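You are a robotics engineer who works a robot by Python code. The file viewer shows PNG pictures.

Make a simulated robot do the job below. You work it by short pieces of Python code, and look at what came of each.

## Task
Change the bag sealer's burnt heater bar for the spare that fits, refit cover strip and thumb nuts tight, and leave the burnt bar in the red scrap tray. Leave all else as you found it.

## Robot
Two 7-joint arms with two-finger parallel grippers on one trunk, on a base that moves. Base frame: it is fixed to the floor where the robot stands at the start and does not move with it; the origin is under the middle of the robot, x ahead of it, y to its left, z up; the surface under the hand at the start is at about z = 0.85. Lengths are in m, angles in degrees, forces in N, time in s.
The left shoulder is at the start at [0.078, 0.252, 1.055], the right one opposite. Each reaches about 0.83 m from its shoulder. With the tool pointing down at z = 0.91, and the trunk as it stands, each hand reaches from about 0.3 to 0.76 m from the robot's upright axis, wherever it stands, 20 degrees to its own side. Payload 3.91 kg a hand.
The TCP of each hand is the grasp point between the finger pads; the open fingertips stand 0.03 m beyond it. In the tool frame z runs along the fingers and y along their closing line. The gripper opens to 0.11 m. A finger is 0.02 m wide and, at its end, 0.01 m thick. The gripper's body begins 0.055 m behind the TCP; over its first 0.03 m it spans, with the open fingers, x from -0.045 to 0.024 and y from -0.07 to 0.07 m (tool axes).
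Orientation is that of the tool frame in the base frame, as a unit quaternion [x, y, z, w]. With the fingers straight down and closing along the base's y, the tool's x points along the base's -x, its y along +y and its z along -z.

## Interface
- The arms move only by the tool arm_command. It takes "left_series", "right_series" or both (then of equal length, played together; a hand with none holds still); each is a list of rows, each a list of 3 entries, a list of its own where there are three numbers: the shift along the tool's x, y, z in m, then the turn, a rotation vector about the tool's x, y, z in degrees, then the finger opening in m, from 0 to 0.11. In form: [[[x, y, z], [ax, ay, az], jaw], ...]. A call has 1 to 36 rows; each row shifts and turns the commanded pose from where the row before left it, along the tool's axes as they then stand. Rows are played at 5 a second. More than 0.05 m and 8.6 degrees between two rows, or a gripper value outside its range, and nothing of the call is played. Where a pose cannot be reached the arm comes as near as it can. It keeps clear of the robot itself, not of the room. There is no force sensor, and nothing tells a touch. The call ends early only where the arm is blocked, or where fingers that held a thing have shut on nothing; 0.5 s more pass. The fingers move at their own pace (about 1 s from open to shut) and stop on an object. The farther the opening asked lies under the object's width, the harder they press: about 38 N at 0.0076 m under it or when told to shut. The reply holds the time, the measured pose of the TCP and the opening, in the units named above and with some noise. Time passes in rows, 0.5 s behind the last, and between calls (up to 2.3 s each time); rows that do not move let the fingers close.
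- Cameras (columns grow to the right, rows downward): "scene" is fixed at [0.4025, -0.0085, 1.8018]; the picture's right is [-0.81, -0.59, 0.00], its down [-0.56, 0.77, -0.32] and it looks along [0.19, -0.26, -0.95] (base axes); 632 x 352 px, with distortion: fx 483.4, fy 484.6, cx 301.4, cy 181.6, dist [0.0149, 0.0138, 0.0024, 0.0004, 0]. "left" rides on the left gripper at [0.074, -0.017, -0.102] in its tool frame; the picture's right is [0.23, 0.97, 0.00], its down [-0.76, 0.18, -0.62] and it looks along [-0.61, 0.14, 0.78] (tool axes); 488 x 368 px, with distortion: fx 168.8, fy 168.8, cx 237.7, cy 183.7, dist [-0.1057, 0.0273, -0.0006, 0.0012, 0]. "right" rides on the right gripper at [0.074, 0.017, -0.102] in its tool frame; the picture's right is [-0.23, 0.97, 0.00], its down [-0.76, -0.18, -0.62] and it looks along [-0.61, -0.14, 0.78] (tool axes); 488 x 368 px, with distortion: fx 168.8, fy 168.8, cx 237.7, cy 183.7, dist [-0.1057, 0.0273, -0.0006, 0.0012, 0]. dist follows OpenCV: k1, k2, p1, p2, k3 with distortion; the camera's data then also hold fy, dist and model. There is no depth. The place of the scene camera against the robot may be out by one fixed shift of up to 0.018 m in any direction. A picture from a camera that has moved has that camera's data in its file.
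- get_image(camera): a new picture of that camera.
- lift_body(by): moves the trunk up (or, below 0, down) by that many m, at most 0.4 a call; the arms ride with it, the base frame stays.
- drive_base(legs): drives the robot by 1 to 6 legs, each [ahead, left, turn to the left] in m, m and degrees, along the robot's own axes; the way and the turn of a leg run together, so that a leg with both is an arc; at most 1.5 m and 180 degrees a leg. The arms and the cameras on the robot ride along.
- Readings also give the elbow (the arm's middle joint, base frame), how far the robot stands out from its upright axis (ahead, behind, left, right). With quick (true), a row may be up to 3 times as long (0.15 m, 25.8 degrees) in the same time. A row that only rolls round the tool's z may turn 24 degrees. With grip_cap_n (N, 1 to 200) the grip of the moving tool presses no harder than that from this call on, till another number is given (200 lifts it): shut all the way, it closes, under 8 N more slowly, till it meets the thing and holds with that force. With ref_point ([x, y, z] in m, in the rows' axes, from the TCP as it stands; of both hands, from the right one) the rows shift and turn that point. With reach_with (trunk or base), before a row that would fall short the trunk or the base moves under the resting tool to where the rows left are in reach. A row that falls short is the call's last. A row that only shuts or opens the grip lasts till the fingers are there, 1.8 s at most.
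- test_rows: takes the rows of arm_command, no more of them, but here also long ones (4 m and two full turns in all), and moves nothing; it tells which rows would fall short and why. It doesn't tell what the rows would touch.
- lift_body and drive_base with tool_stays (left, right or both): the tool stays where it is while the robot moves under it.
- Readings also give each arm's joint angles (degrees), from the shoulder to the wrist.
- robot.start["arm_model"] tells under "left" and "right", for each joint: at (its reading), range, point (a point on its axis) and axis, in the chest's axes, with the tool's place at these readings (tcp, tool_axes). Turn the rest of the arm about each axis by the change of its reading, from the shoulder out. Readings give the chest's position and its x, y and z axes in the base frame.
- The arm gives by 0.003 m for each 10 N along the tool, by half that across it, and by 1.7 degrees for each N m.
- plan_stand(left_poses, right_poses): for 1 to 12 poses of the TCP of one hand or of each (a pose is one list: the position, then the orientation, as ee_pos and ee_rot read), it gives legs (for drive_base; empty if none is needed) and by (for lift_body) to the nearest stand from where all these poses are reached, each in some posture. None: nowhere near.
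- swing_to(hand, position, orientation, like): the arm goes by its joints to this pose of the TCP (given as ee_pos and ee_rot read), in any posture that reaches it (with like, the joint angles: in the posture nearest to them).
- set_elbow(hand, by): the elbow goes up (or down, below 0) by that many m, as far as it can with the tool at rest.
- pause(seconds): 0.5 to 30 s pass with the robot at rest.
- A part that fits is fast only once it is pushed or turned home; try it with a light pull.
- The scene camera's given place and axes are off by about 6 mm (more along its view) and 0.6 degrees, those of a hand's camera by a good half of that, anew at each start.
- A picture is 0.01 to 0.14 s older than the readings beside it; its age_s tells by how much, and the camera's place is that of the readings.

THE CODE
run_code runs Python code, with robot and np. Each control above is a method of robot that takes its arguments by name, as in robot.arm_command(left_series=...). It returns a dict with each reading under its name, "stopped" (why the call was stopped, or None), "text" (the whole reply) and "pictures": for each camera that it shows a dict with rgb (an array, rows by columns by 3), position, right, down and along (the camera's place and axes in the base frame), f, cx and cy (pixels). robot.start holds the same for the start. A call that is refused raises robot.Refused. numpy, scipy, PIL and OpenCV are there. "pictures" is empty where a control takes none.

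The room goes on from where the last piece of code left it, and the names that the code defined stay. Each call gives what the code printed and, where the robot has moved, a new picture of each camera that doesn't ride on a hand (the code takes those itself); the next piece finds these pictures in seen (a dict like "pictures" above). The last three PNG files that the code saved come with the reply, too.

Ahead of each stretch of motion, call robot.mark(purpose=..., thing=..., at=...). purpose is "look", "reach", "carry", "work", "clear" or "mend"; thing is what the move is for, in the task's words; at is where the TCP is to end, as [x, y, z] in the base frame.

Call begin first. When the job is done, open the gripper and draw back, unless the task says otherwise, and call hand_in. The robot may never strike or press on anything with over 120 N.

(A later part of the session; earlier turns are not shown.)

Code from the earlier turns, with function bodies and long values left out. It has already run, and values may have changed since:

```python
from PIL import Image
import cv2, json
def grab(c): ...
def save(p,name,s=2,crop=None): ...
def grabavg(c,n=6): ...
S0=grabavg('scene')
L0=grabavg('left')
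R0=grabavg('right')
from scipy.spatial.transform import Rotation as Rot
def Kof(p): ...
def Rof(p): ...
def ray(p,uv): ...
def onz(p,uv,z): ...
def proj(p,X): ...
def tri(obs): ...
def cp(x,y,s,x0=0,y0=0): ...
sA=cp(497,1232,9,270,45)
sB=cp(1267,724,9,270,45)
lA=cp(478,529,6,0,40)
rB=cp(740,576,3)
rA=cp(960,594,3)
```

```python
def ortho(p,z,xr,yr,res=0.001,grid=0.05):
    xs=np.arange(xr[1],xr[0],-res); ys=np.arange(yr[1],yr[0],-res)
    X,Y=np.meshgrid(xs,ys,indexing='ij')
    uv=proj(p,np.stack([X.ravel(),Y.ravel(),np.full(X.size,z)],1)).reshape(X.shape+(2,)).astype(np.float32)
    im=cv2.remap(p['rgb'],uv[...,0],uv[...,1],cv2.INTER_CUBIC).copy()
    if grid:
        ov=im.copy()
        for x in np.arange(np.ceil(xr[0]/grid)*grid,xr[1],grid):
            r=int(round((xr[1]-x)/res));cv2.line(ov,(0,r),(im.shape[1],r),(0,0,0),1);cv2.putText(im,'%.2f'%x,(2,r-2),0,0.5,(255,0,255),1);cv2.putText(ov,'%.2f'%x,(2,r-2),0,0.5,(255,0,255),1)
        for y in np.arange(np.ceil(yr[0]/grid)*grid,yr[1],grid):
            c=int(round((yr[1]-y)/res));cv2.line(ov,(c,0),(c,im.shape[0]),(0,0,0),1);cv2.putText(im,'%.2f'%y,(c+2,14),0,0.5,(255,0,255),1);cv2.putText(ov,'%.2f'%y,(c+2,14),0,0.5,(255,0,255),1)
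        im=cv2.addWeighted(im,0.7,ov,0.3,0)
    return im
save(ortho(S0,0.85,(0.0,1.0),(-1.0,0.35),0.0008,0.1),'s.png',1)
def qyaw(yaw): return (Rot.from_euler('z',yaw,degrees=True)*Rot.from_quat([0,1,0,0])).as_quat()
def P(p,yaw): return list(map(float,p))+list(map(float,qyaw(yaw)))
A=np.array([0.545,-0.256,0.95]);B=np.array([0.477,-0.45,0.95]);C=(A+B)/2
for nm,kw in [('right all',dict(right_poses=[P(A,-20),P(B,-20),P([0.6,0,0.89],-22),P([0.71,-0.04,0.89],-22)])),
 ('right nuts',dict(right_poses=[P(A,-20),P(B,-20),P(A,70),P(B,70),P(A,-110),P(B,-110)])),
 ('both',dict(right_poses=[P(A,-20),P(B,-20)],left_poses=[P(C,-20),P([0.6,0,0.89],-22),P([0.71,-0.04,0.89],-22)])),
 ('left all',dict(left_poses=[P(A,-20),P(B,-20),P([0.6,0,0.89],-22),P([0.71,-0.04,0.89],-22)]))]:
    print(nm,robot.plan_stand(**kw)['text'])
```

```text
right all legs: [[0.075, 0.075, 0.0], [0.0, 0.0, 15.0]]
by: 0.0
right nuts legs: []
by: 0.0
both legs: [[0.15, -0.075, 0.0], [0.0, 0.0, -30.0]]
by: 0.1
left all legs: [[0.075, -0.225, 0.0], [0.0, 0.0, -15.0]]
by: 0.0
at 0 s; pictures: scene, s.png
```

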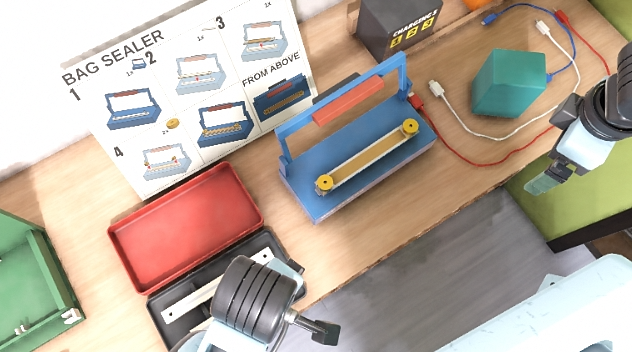

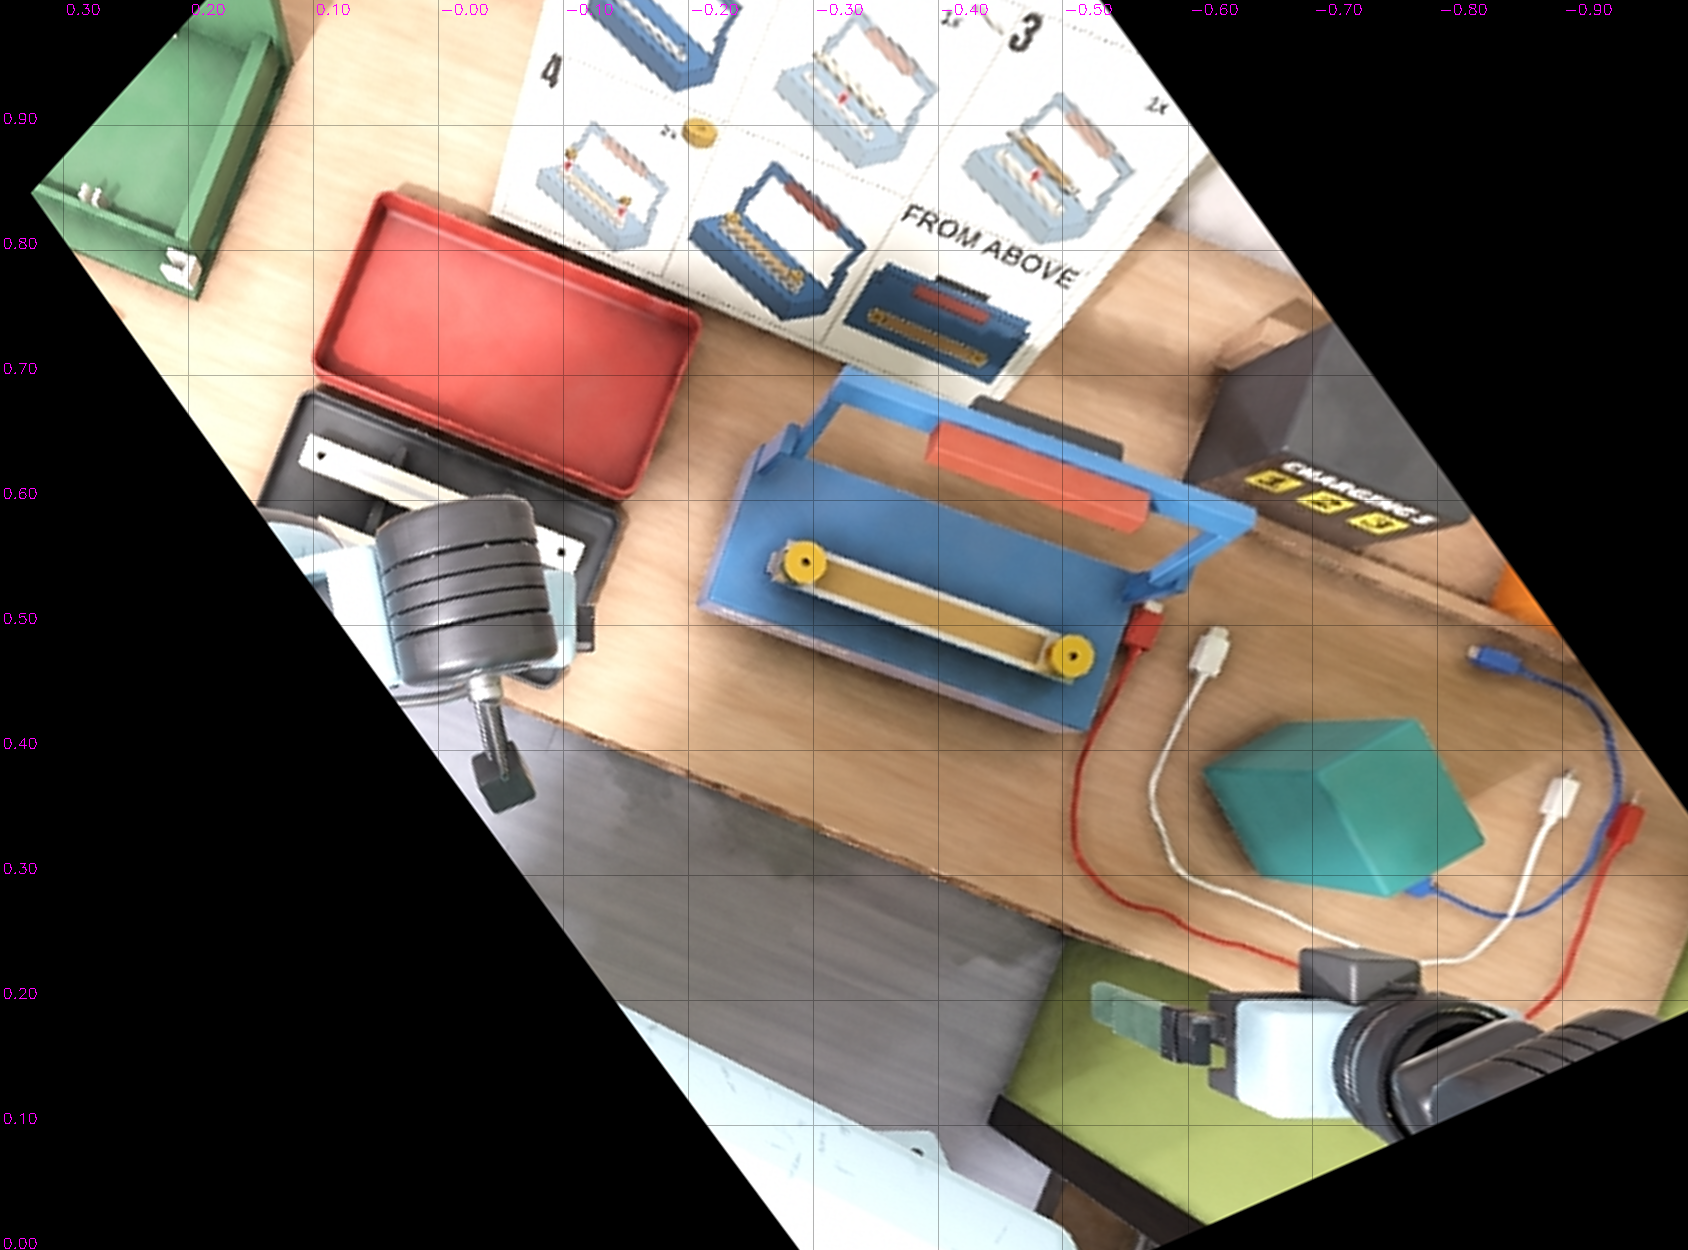

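```python
nT=np.array([0.925,-0.38,0]);tT=np.array([0.38,0.925,0])
for u,z in [((900,82),0.07),((830,72),0.05),((1080,32),0.07),((470,207),0.0),((880,272),0.0),((450,40),0)]:
    X=onz(R0,cp(*u,3),z);print(u,X,X@nT,X@tT)
for u in [(1510,560),(1645,730)]:
    X=onz(S0,cp(*u,3),0);print(u,X,X@nT,X@tT)
for u in [(10,218),(500,288),(1030,380)]:
    X=onz(R0,cp(*u,3),0.85);print(u,X,X@nT,X@tT)
AM=robot.start['arm_model']
def fk(hand,q,cpos,cax):
    m=AM[hand];R=np.eye(3);t=np.zeros(3);pts=[]
    for i in range(7):
        a=np.array(m['axis'][i]);a/=np.linalg.norm(a);p=np.array(m['point'][i])
        pts.append(R@p+t)
        Ri=Rot.from_rotvec(a*np.radians(q[i]-m['at'][i])).as_matrix()
        t=R@(p-Ri@p)+t;R=R@Ri
    Cm=np.array(cax).T
    return cpos+Cm@(R@np.array(m['tcp'])+t),Cm@R@np.array(m['tool_axes']).T,[cpos+Cm@p for p in pts]
st=robot.start
for h in ('left','right'):
    p,R,pts=fk(h,st[h+'_joint angles'],np.array(st['chest position']),st['chest axes']);print(h,p,R,np.array(pts))
from scipy.optimize import least_squares
def ik(hand,pos,yaw,cpos,cax,q0):
    Rt=Rot.from_quat(qyaw(yaw)).as_matrix();rg=np.array(AM[hand]['range'])
    def f(q):
        p,R,_=fk(hand,q,cpos,cax)
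        return np.r_[(p-pos)*100,Rot.from_matrix(R@Rt.T).as_rotvec()*30,(q-q0)[:6]*0.001]
    r=least_squares(f,np.clip(q0,rg[:,0]+1,rg[:,1]-1),bounds=(rg[:,0],rg[:,1]));return r.x.round(0),round(np.linalg.norm(r.fun[:6]),2)
def chest(x,y,h):
    Rz=Rot.from_euler('z',h,degrees=True).as_matrix()
    return Rz@np.array(st['chest position'])+[x,y,0],(Rz@np.array(st['chest axes']).T).T
b=0.07*nT-0.06*tT;print(b)
cp_,ca_=chest(b[0],b[1],-21)
for h,pts in [('left',[A+[0,0,.01],C,C+[0,0,.06],[0.6,0,0.89],[0.71,-0.045,0.89],[0.71,-0.045,1.0],0.49*nT+0.02*tT+[0,0,0.88]]),('right',[B+[0,0,.01],C,C+[0,0,.06],0.49*nT-0.22*tT+[0,0,0.88],0.45*nT-0.4*tT+[0,0,1.02]])]:
    for p in pts: print(h,np.array(p),ik(h,np.array(p),-20,cp_,ca_,np.array(st[h+'_joint angles'])))
```

```text
(900, 82) [ 0.1394 -0.037   0.07  ] 0.14299258881095903 0.01869582954082064
(830, 72) [ 0.0969 -0.1569  0.05  ] 0.14927914446526508 -0.10826867763067667
(1080, 32) [0.1396 0.274  0.07  ] 0.0250372346597854 0.3065506467028772
(470, 207) [ 0.1323 -0.9253  0.    ] 0.47400435478682873 -0.8056579158434868
(880, 272) [ 0.4746 -0.0743  0.    ] 0.46723390503681056 0.11163188594448958
(450, 40) [-0.1225 -0.8311  0.    ] 0.20251589570090897 -0.8152636597256812
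(1510, 560) [ 0.11  -0.944  0.   ] 0.460461944973116 -0.8313576995838133
(1645, 730) [-0.1318 -0.8451  0.    ] 0.19919803842079092 -0.8318112890690913
(10, 218) [ 0.1026 -0.902   0.85  ] 0.43768243899442155 -0.7953137049162103
(500, 288) [ 0.2322 -0.5758  0.85  ] 0.4336328228191322 -0.44437159244421764
(1030, 380) [ 0.3999 -0.1691  0.85  ] 0.43411206931600926 -0.004429570292013851
left [ 0.4778 -0.0072  1.0896] [[-1.     -0.0018 -0.0006]
 [-0.0019  1.     -0.0006]
 [ 0.0006 -0.0006 -1.    ]] [[ 0.0771  0.1826  1.0556]
 [ 0.0771  0.2526  1.0556]
 [ 0.173   0.2638  1.0811]
 [ 0.3971  0.2618  1.1513]
 [ 0.4423  0.1811  1.1962]
 [ 0.4779 -0.0071  1.2796]
 [ 0.4779 -0.0071  1.2246]]
right [ 0.2718 -0.417   1.164 ] [[-1.0001  0.0011  0.0026]
 [ 0.0011  1.      0.0022]
 [-0.0026  0.0022 -1.0001]] [[ 0.0771 -0.1814  1.0556]
 [ 0.0771 -0.2514  1.0556]
 [ 0.047  -0.3317  1.1068]
 [ 0.0011 -0.5174  1.2431]
 [ 0.0893 -0.4997  1.2931]
 [ 0.2713 -0.4174  1.354 ]
 [ 0.2715 -0.4174  1.299 ]]
[ 0.042  -0.0821  0.    ]
left [ 0.545 -0.256  0.96 ] (array([ 126.,   12.,  -78.,   83.,  -89.,  103., -108.]), np.float64(0.0))
left [ 0.511 -0.353  0.95 ] (array([ 127.,   -6.,  -81.,   64.,  -90.,  100., -109.]), np.float64(0.0))
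left [ 0.511 -0.353  1.01 ] (array([ 133.,   -8.,  -78.,   59.,  -87.,  105., -111.]), np.float64(0.0))
left [0.6  0.   0.89] (array([ 116.,   55.,  -78.,  110.,  -91.,   98., -124.]), np.float64(0.0))
left [ 0.71  -0.045  0.89 ] (array([ 119.,   39.,  -80.,   78.,  -94.,   97., -140.]), np.float64(0.0))
left [ 0.71  -0.045  1.   ] (array([ 129.,   36.,  -76.,   73.,  -90.,  108., -142.]), np.float64(0.0))
left [ 0.4608 -0.1677  0.88  ] (array([116.,  26., -80., 116., -92.,  99., -90.]), np.float64(0.0))
right [ 0.477 -0.45   0.96 ] (array([-24., 147.,  60.,  96., 117., -78.,  51.]), np.float64(0.0))
right [ 0.511 -0.353  0.95 ] (array([-47., 147.,  90., 101.,  99., -89.,  67.]), np.float64(4.74))
right [ 0.511 -0.353  1.01 ] (array([-40., 147.,  90.,  99., 106., -92.,  66.]), np.float64(5.34))
right [ 0.3696 -0.3897  0.88  ] (array([-17., 147.,  46., 125., 110., -57.,  72.]), np.float64(0.0))
right [ 0.2642 -0.541   1.02  ] (array([ 30., 128.,  14., 126., 127., -76.,  36.]), np.float64(0.0))
at 0 s; pictures: none, as the robot has not moved
```

```python
for nb,tb in [(0.07,-0.06),(0.07,-0.02)]:
  b=nb*nT+tb*tT;cp_,ca_=chest(b[0],b[1],-21);print('stand',b)
  for p in [B+[0,0,.01],C,0.49*nT-0.22*tT+[0,0,0.88]]:
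    for q0 in ([120,50,-80,100,90,-100,50],[100,60,-60,100,110,-100,50],[0,140,40,100,120,-80,50],[150,40,-110,100,110,-80,50]):
        q,e=ik('right',np.array(p),-20,cp_,ca_,np.array(q0,float));print(np.array(p),q,e,fk('right',q,cp_,ca_)[2][3])
```

```text
stand [ 0.042  -0.0821  0.    ]
[ 0.477 -0.45   0.96 ] [ 126.   37.  -78.   96.   94. -104.   58.] 0.0 [ 0.2243 -0.6109  1.0784]
[ 0.477 -0.45   0.96 ] [ 119.   36.  -69.   96.   89. -109.   58.] 0.0 [ 0.2287 -0.6084  1.0482]
[ 0.477 -0.45   0.96 ] [-24. 147.  60.  96. 117. -78.  51.] 0.0 [ 0.2031 -0.5841  1.2043]
[ 0.477 -0.45   0.96 ] [ 149.   36. -111.   96.  111.  -83.   54.] 0.0 [ 0.2054 -0.5994  1.1729]
[ 0.511 -0.353  0.95 ] [ 125.   23.  -79.   90.   93. -102.   67.] 0.0 [ 0.2833 -0.5543  1.0744]
[ 0.511 -0.353  0.95 ] [ 121.   22.  -73.   90.   88. -106.   67.] 0.0 [ 0.287  -0.5505  1.0552]
[ 0.511 -0.353  0.95 ] [-47. 147.  90. 101.  99. -89.  67.] 4.74 [ 0.2392 -0.5944  1.1087]
[ 0.511 -0.353  0.95 ] [ 146.   21. -108.   90.  112.  -81.   63.] 0.0 [ 0.2692 -0.5378  1.1744]
[ 0.3696 -0.3897  0.88  ] [117.  45. -81. 125.  90. -97.  79.] 0.0 [ 0.1856 -0.6362  1.0351]
[ 0.3696 -0.3897  0.88  ] [ 107.   43.  -69.  125.   86. -105.   79.] 0.0 [ 0.1886 -0.6289  0.9952]
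[ 0.3696 -0.3897  0.88  ] [-17. 147.  46. 125. 110. -57.  72.] 0.0 [ 0.1849 -0.5811  1.2281]
[ 0.3696 -0.3897  0.88  ] [ 146.   42. -114.  125.  100.  -74.   77.] 0.0 [ 0.1836 -0.6225  1.1498]
stand [ 0.0572 -0.0451  0.    ]
[ 0.477 -0.45   0.96 ] [ 125.   42.  -78.   97.   94. -104.   54.] 0.0 [ 0.2159 -0.5905  1.0728]
[ 0.477 -0.45   0.96 ] [ 118.   41.  -68.   97.   89. -110.   54.] 0.0 [ 0.2199 -0.5883  1.045 ]
[ 0.477 -0.45   0.96 ] [-15. 147.  45.  97. 124. -71.  43.] 0.0 [ 0.1943 -0.5422  1.2358]
[ 0.477 -0.45   0.96 ] [ 150.   41. -112.   97.  110.  -84.   50.] 0.0 [ 0.1966 -0.5793  1.1695]
[ 0.511 -0.353  0.95 ] [ 125.   29.  -79.   94.   93. -102.   65.] 0.0 [ 0.2751 -0.5433  1.0739]
[ 0.511 -0.353  0.95 ] [ 120.   28.  -71.   94.   88. -107.   65.] 0.0 [ 0.279  -0.5401  1.0512]
[ 0.511 -0.353  0.95 ] [-47. 147.  90.  98.  99. -93.  64.] 1.76 [ 0.2544 -0.5574  1.1087]
[ 0.511 -0.353  0.95 ] [ 147.   27. -109.   94.  111.  -82.   60.] 0.0 [ 0.2609 -0.5274  1.1744]
[ 0.3696 -0.3897  0.88  ] [117.  52. -80. 127.  90. -96.  73.] 0.0 [ 0.1641 -0.6169  1.0384]
[ 0.3696 -0.3897  0.88  ] [ 105.   50.  -67.  127.   87. -104.   73.] 0.0 [ 0.1665 -0.6105  0.9955]
[ 0.3696 -0.3897  0.88  ] [-15. 141.  42. 127. 108. -59.  67.] 0.0 [ 0.1707 -0.5657  1.2219]
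[ 0.3696 -0.3897  0.88  ] [ 147.   49. -115.  127.   99.  -76.   72.] 0.0 [ 0.1635 -0.6052  1.1426]
at 0 s; pictures: none, as the robot has not moved
```

```python
robot.mark(purpose='reach',thing='thumb nuts of the bag sealer',at=[0.49,-0.251,1.089])
r=robot.drive_base(legs=[[0.059,-0.064,-21]]);print(r['text'])
S1=grabavg('scene');L1=grabavg('left');R1=grabavg('right')
save(L1,'l.png',3);save(R1,'r.png',3);save(S1,'s.png',3)
print(robot.get_image(camera='left')['text'])
```

```text
time: 1.9
left_ee_pos: [0.4918, -0.252, 1.0902]
left_ee_rot: [0.182, 0.983, 0.0, 0.0]
left_finger_gap: 0.11
left_joint angles: [137.5, 6.4, -69.7, 80.5, -77.9, 113.5, -100.6]
left_elbow: [0.5136, 0.0277, 1.1508]
right_ee_pos: [0.1509, -0.561, 1.1641]
right_ee_rot: [0.184, 0.983, 0.001, 0.001]
right_finger_gap: 0.11
right_joint angles: [63.2, 126.5, 5.1, 115.5, 137.7, -106.8, 24.4]
right_elbow: [-0.1376, -0.5583, 1.2422]
trunk travel left (down, up): [-0.318, 0.196]
robot x, y, heading: [0.0454, -0.0724, -21.0]
stands out: [0.524, 0.313, 0.332, 0.598]
chest position: [0.1064, -0.0937, 1.0662]
chest axes: [[0.7856, -0.3026, -0.5396], [0.3596, 0.9331, 0.0003], [0.5034, -0.1943, 0.8419]]
taken
at 2 s; pictures: scene, l.png, r.png, s.png
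```

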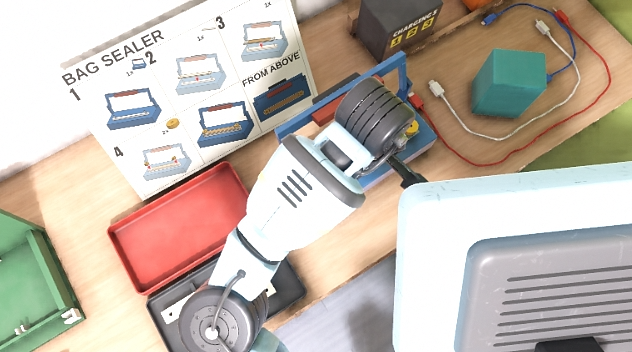

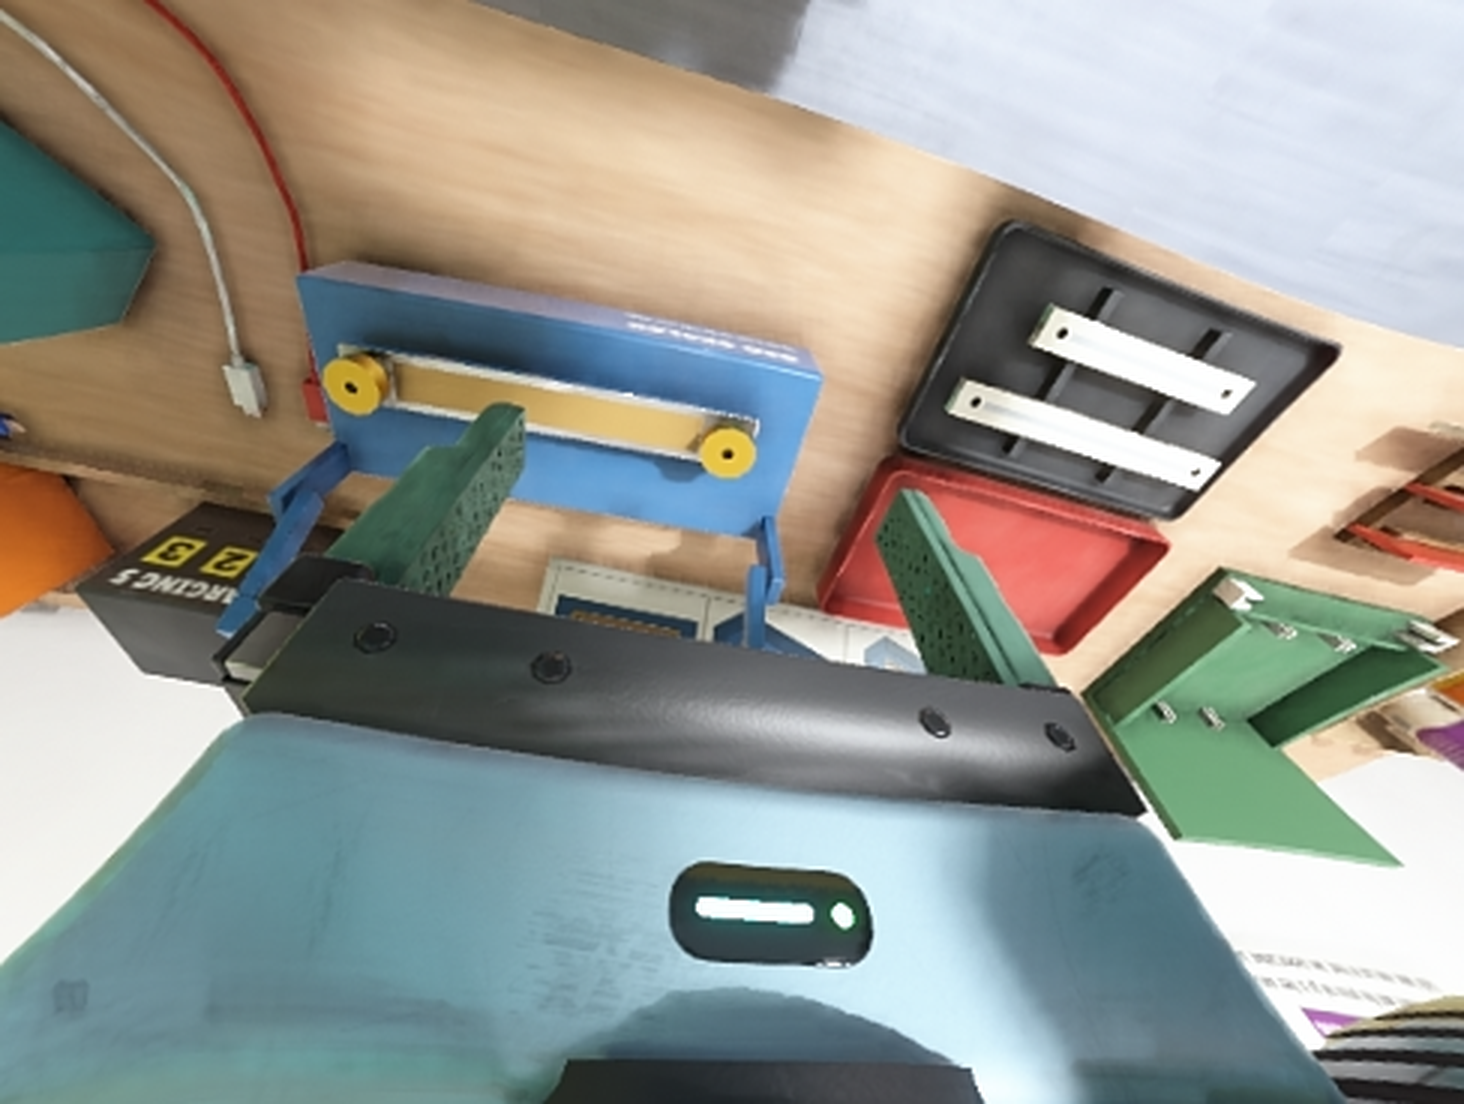

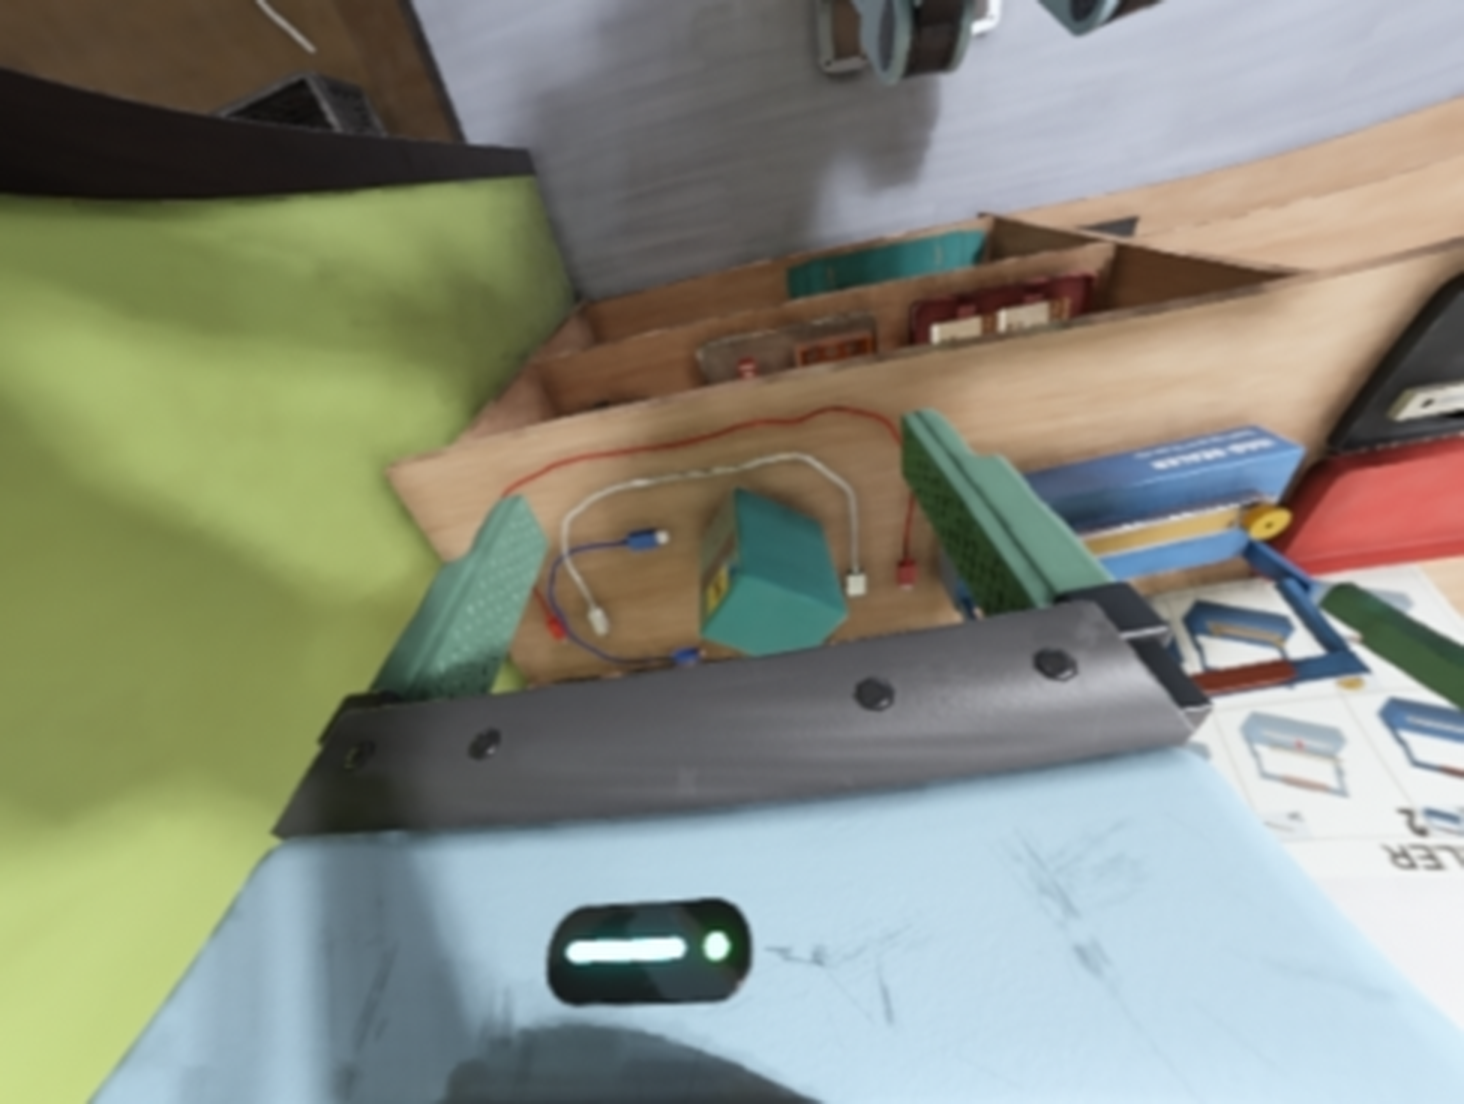

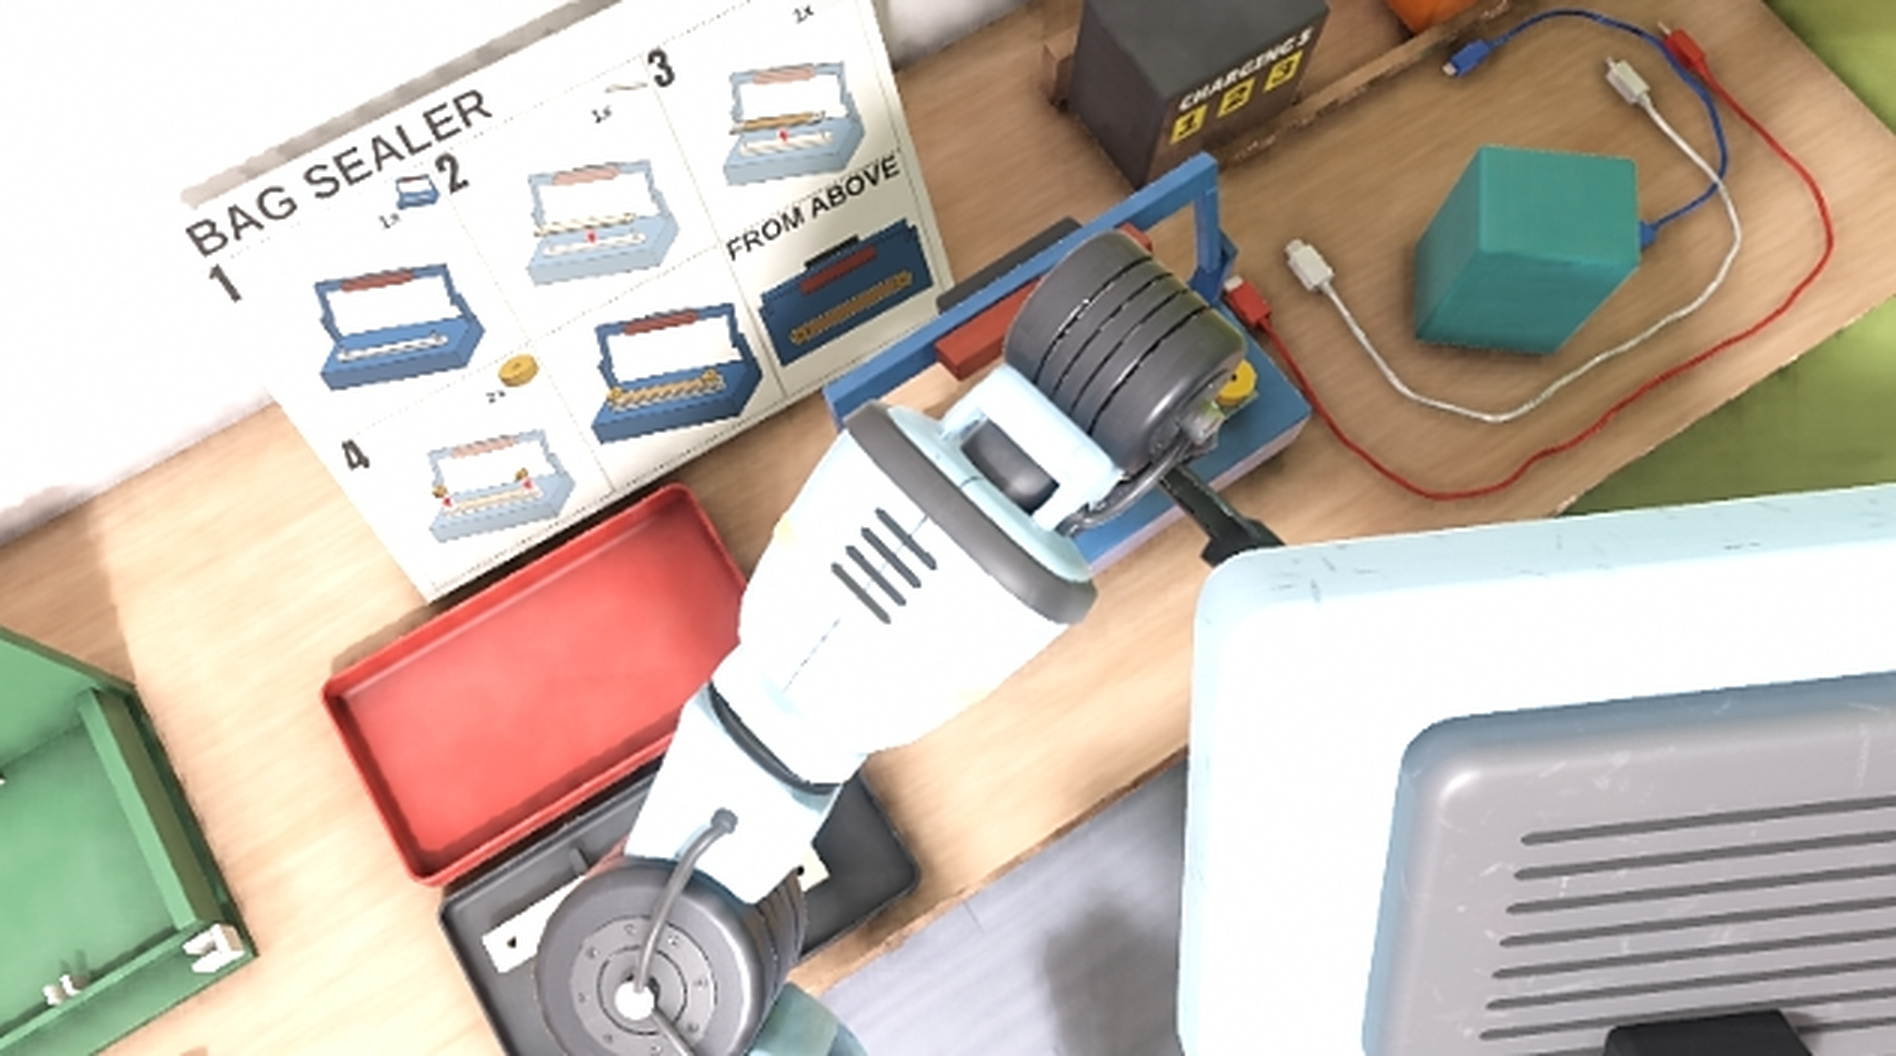

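```python
st1=r
save(L1,'l.png',8,(65,80,285,220));save(L1,'r.png',9,(265,65,455,225));save(R1,'s.png',10,(330,130,470,245))
```

```text
at 2 s; pictures: l.png, r.png, s.png
```

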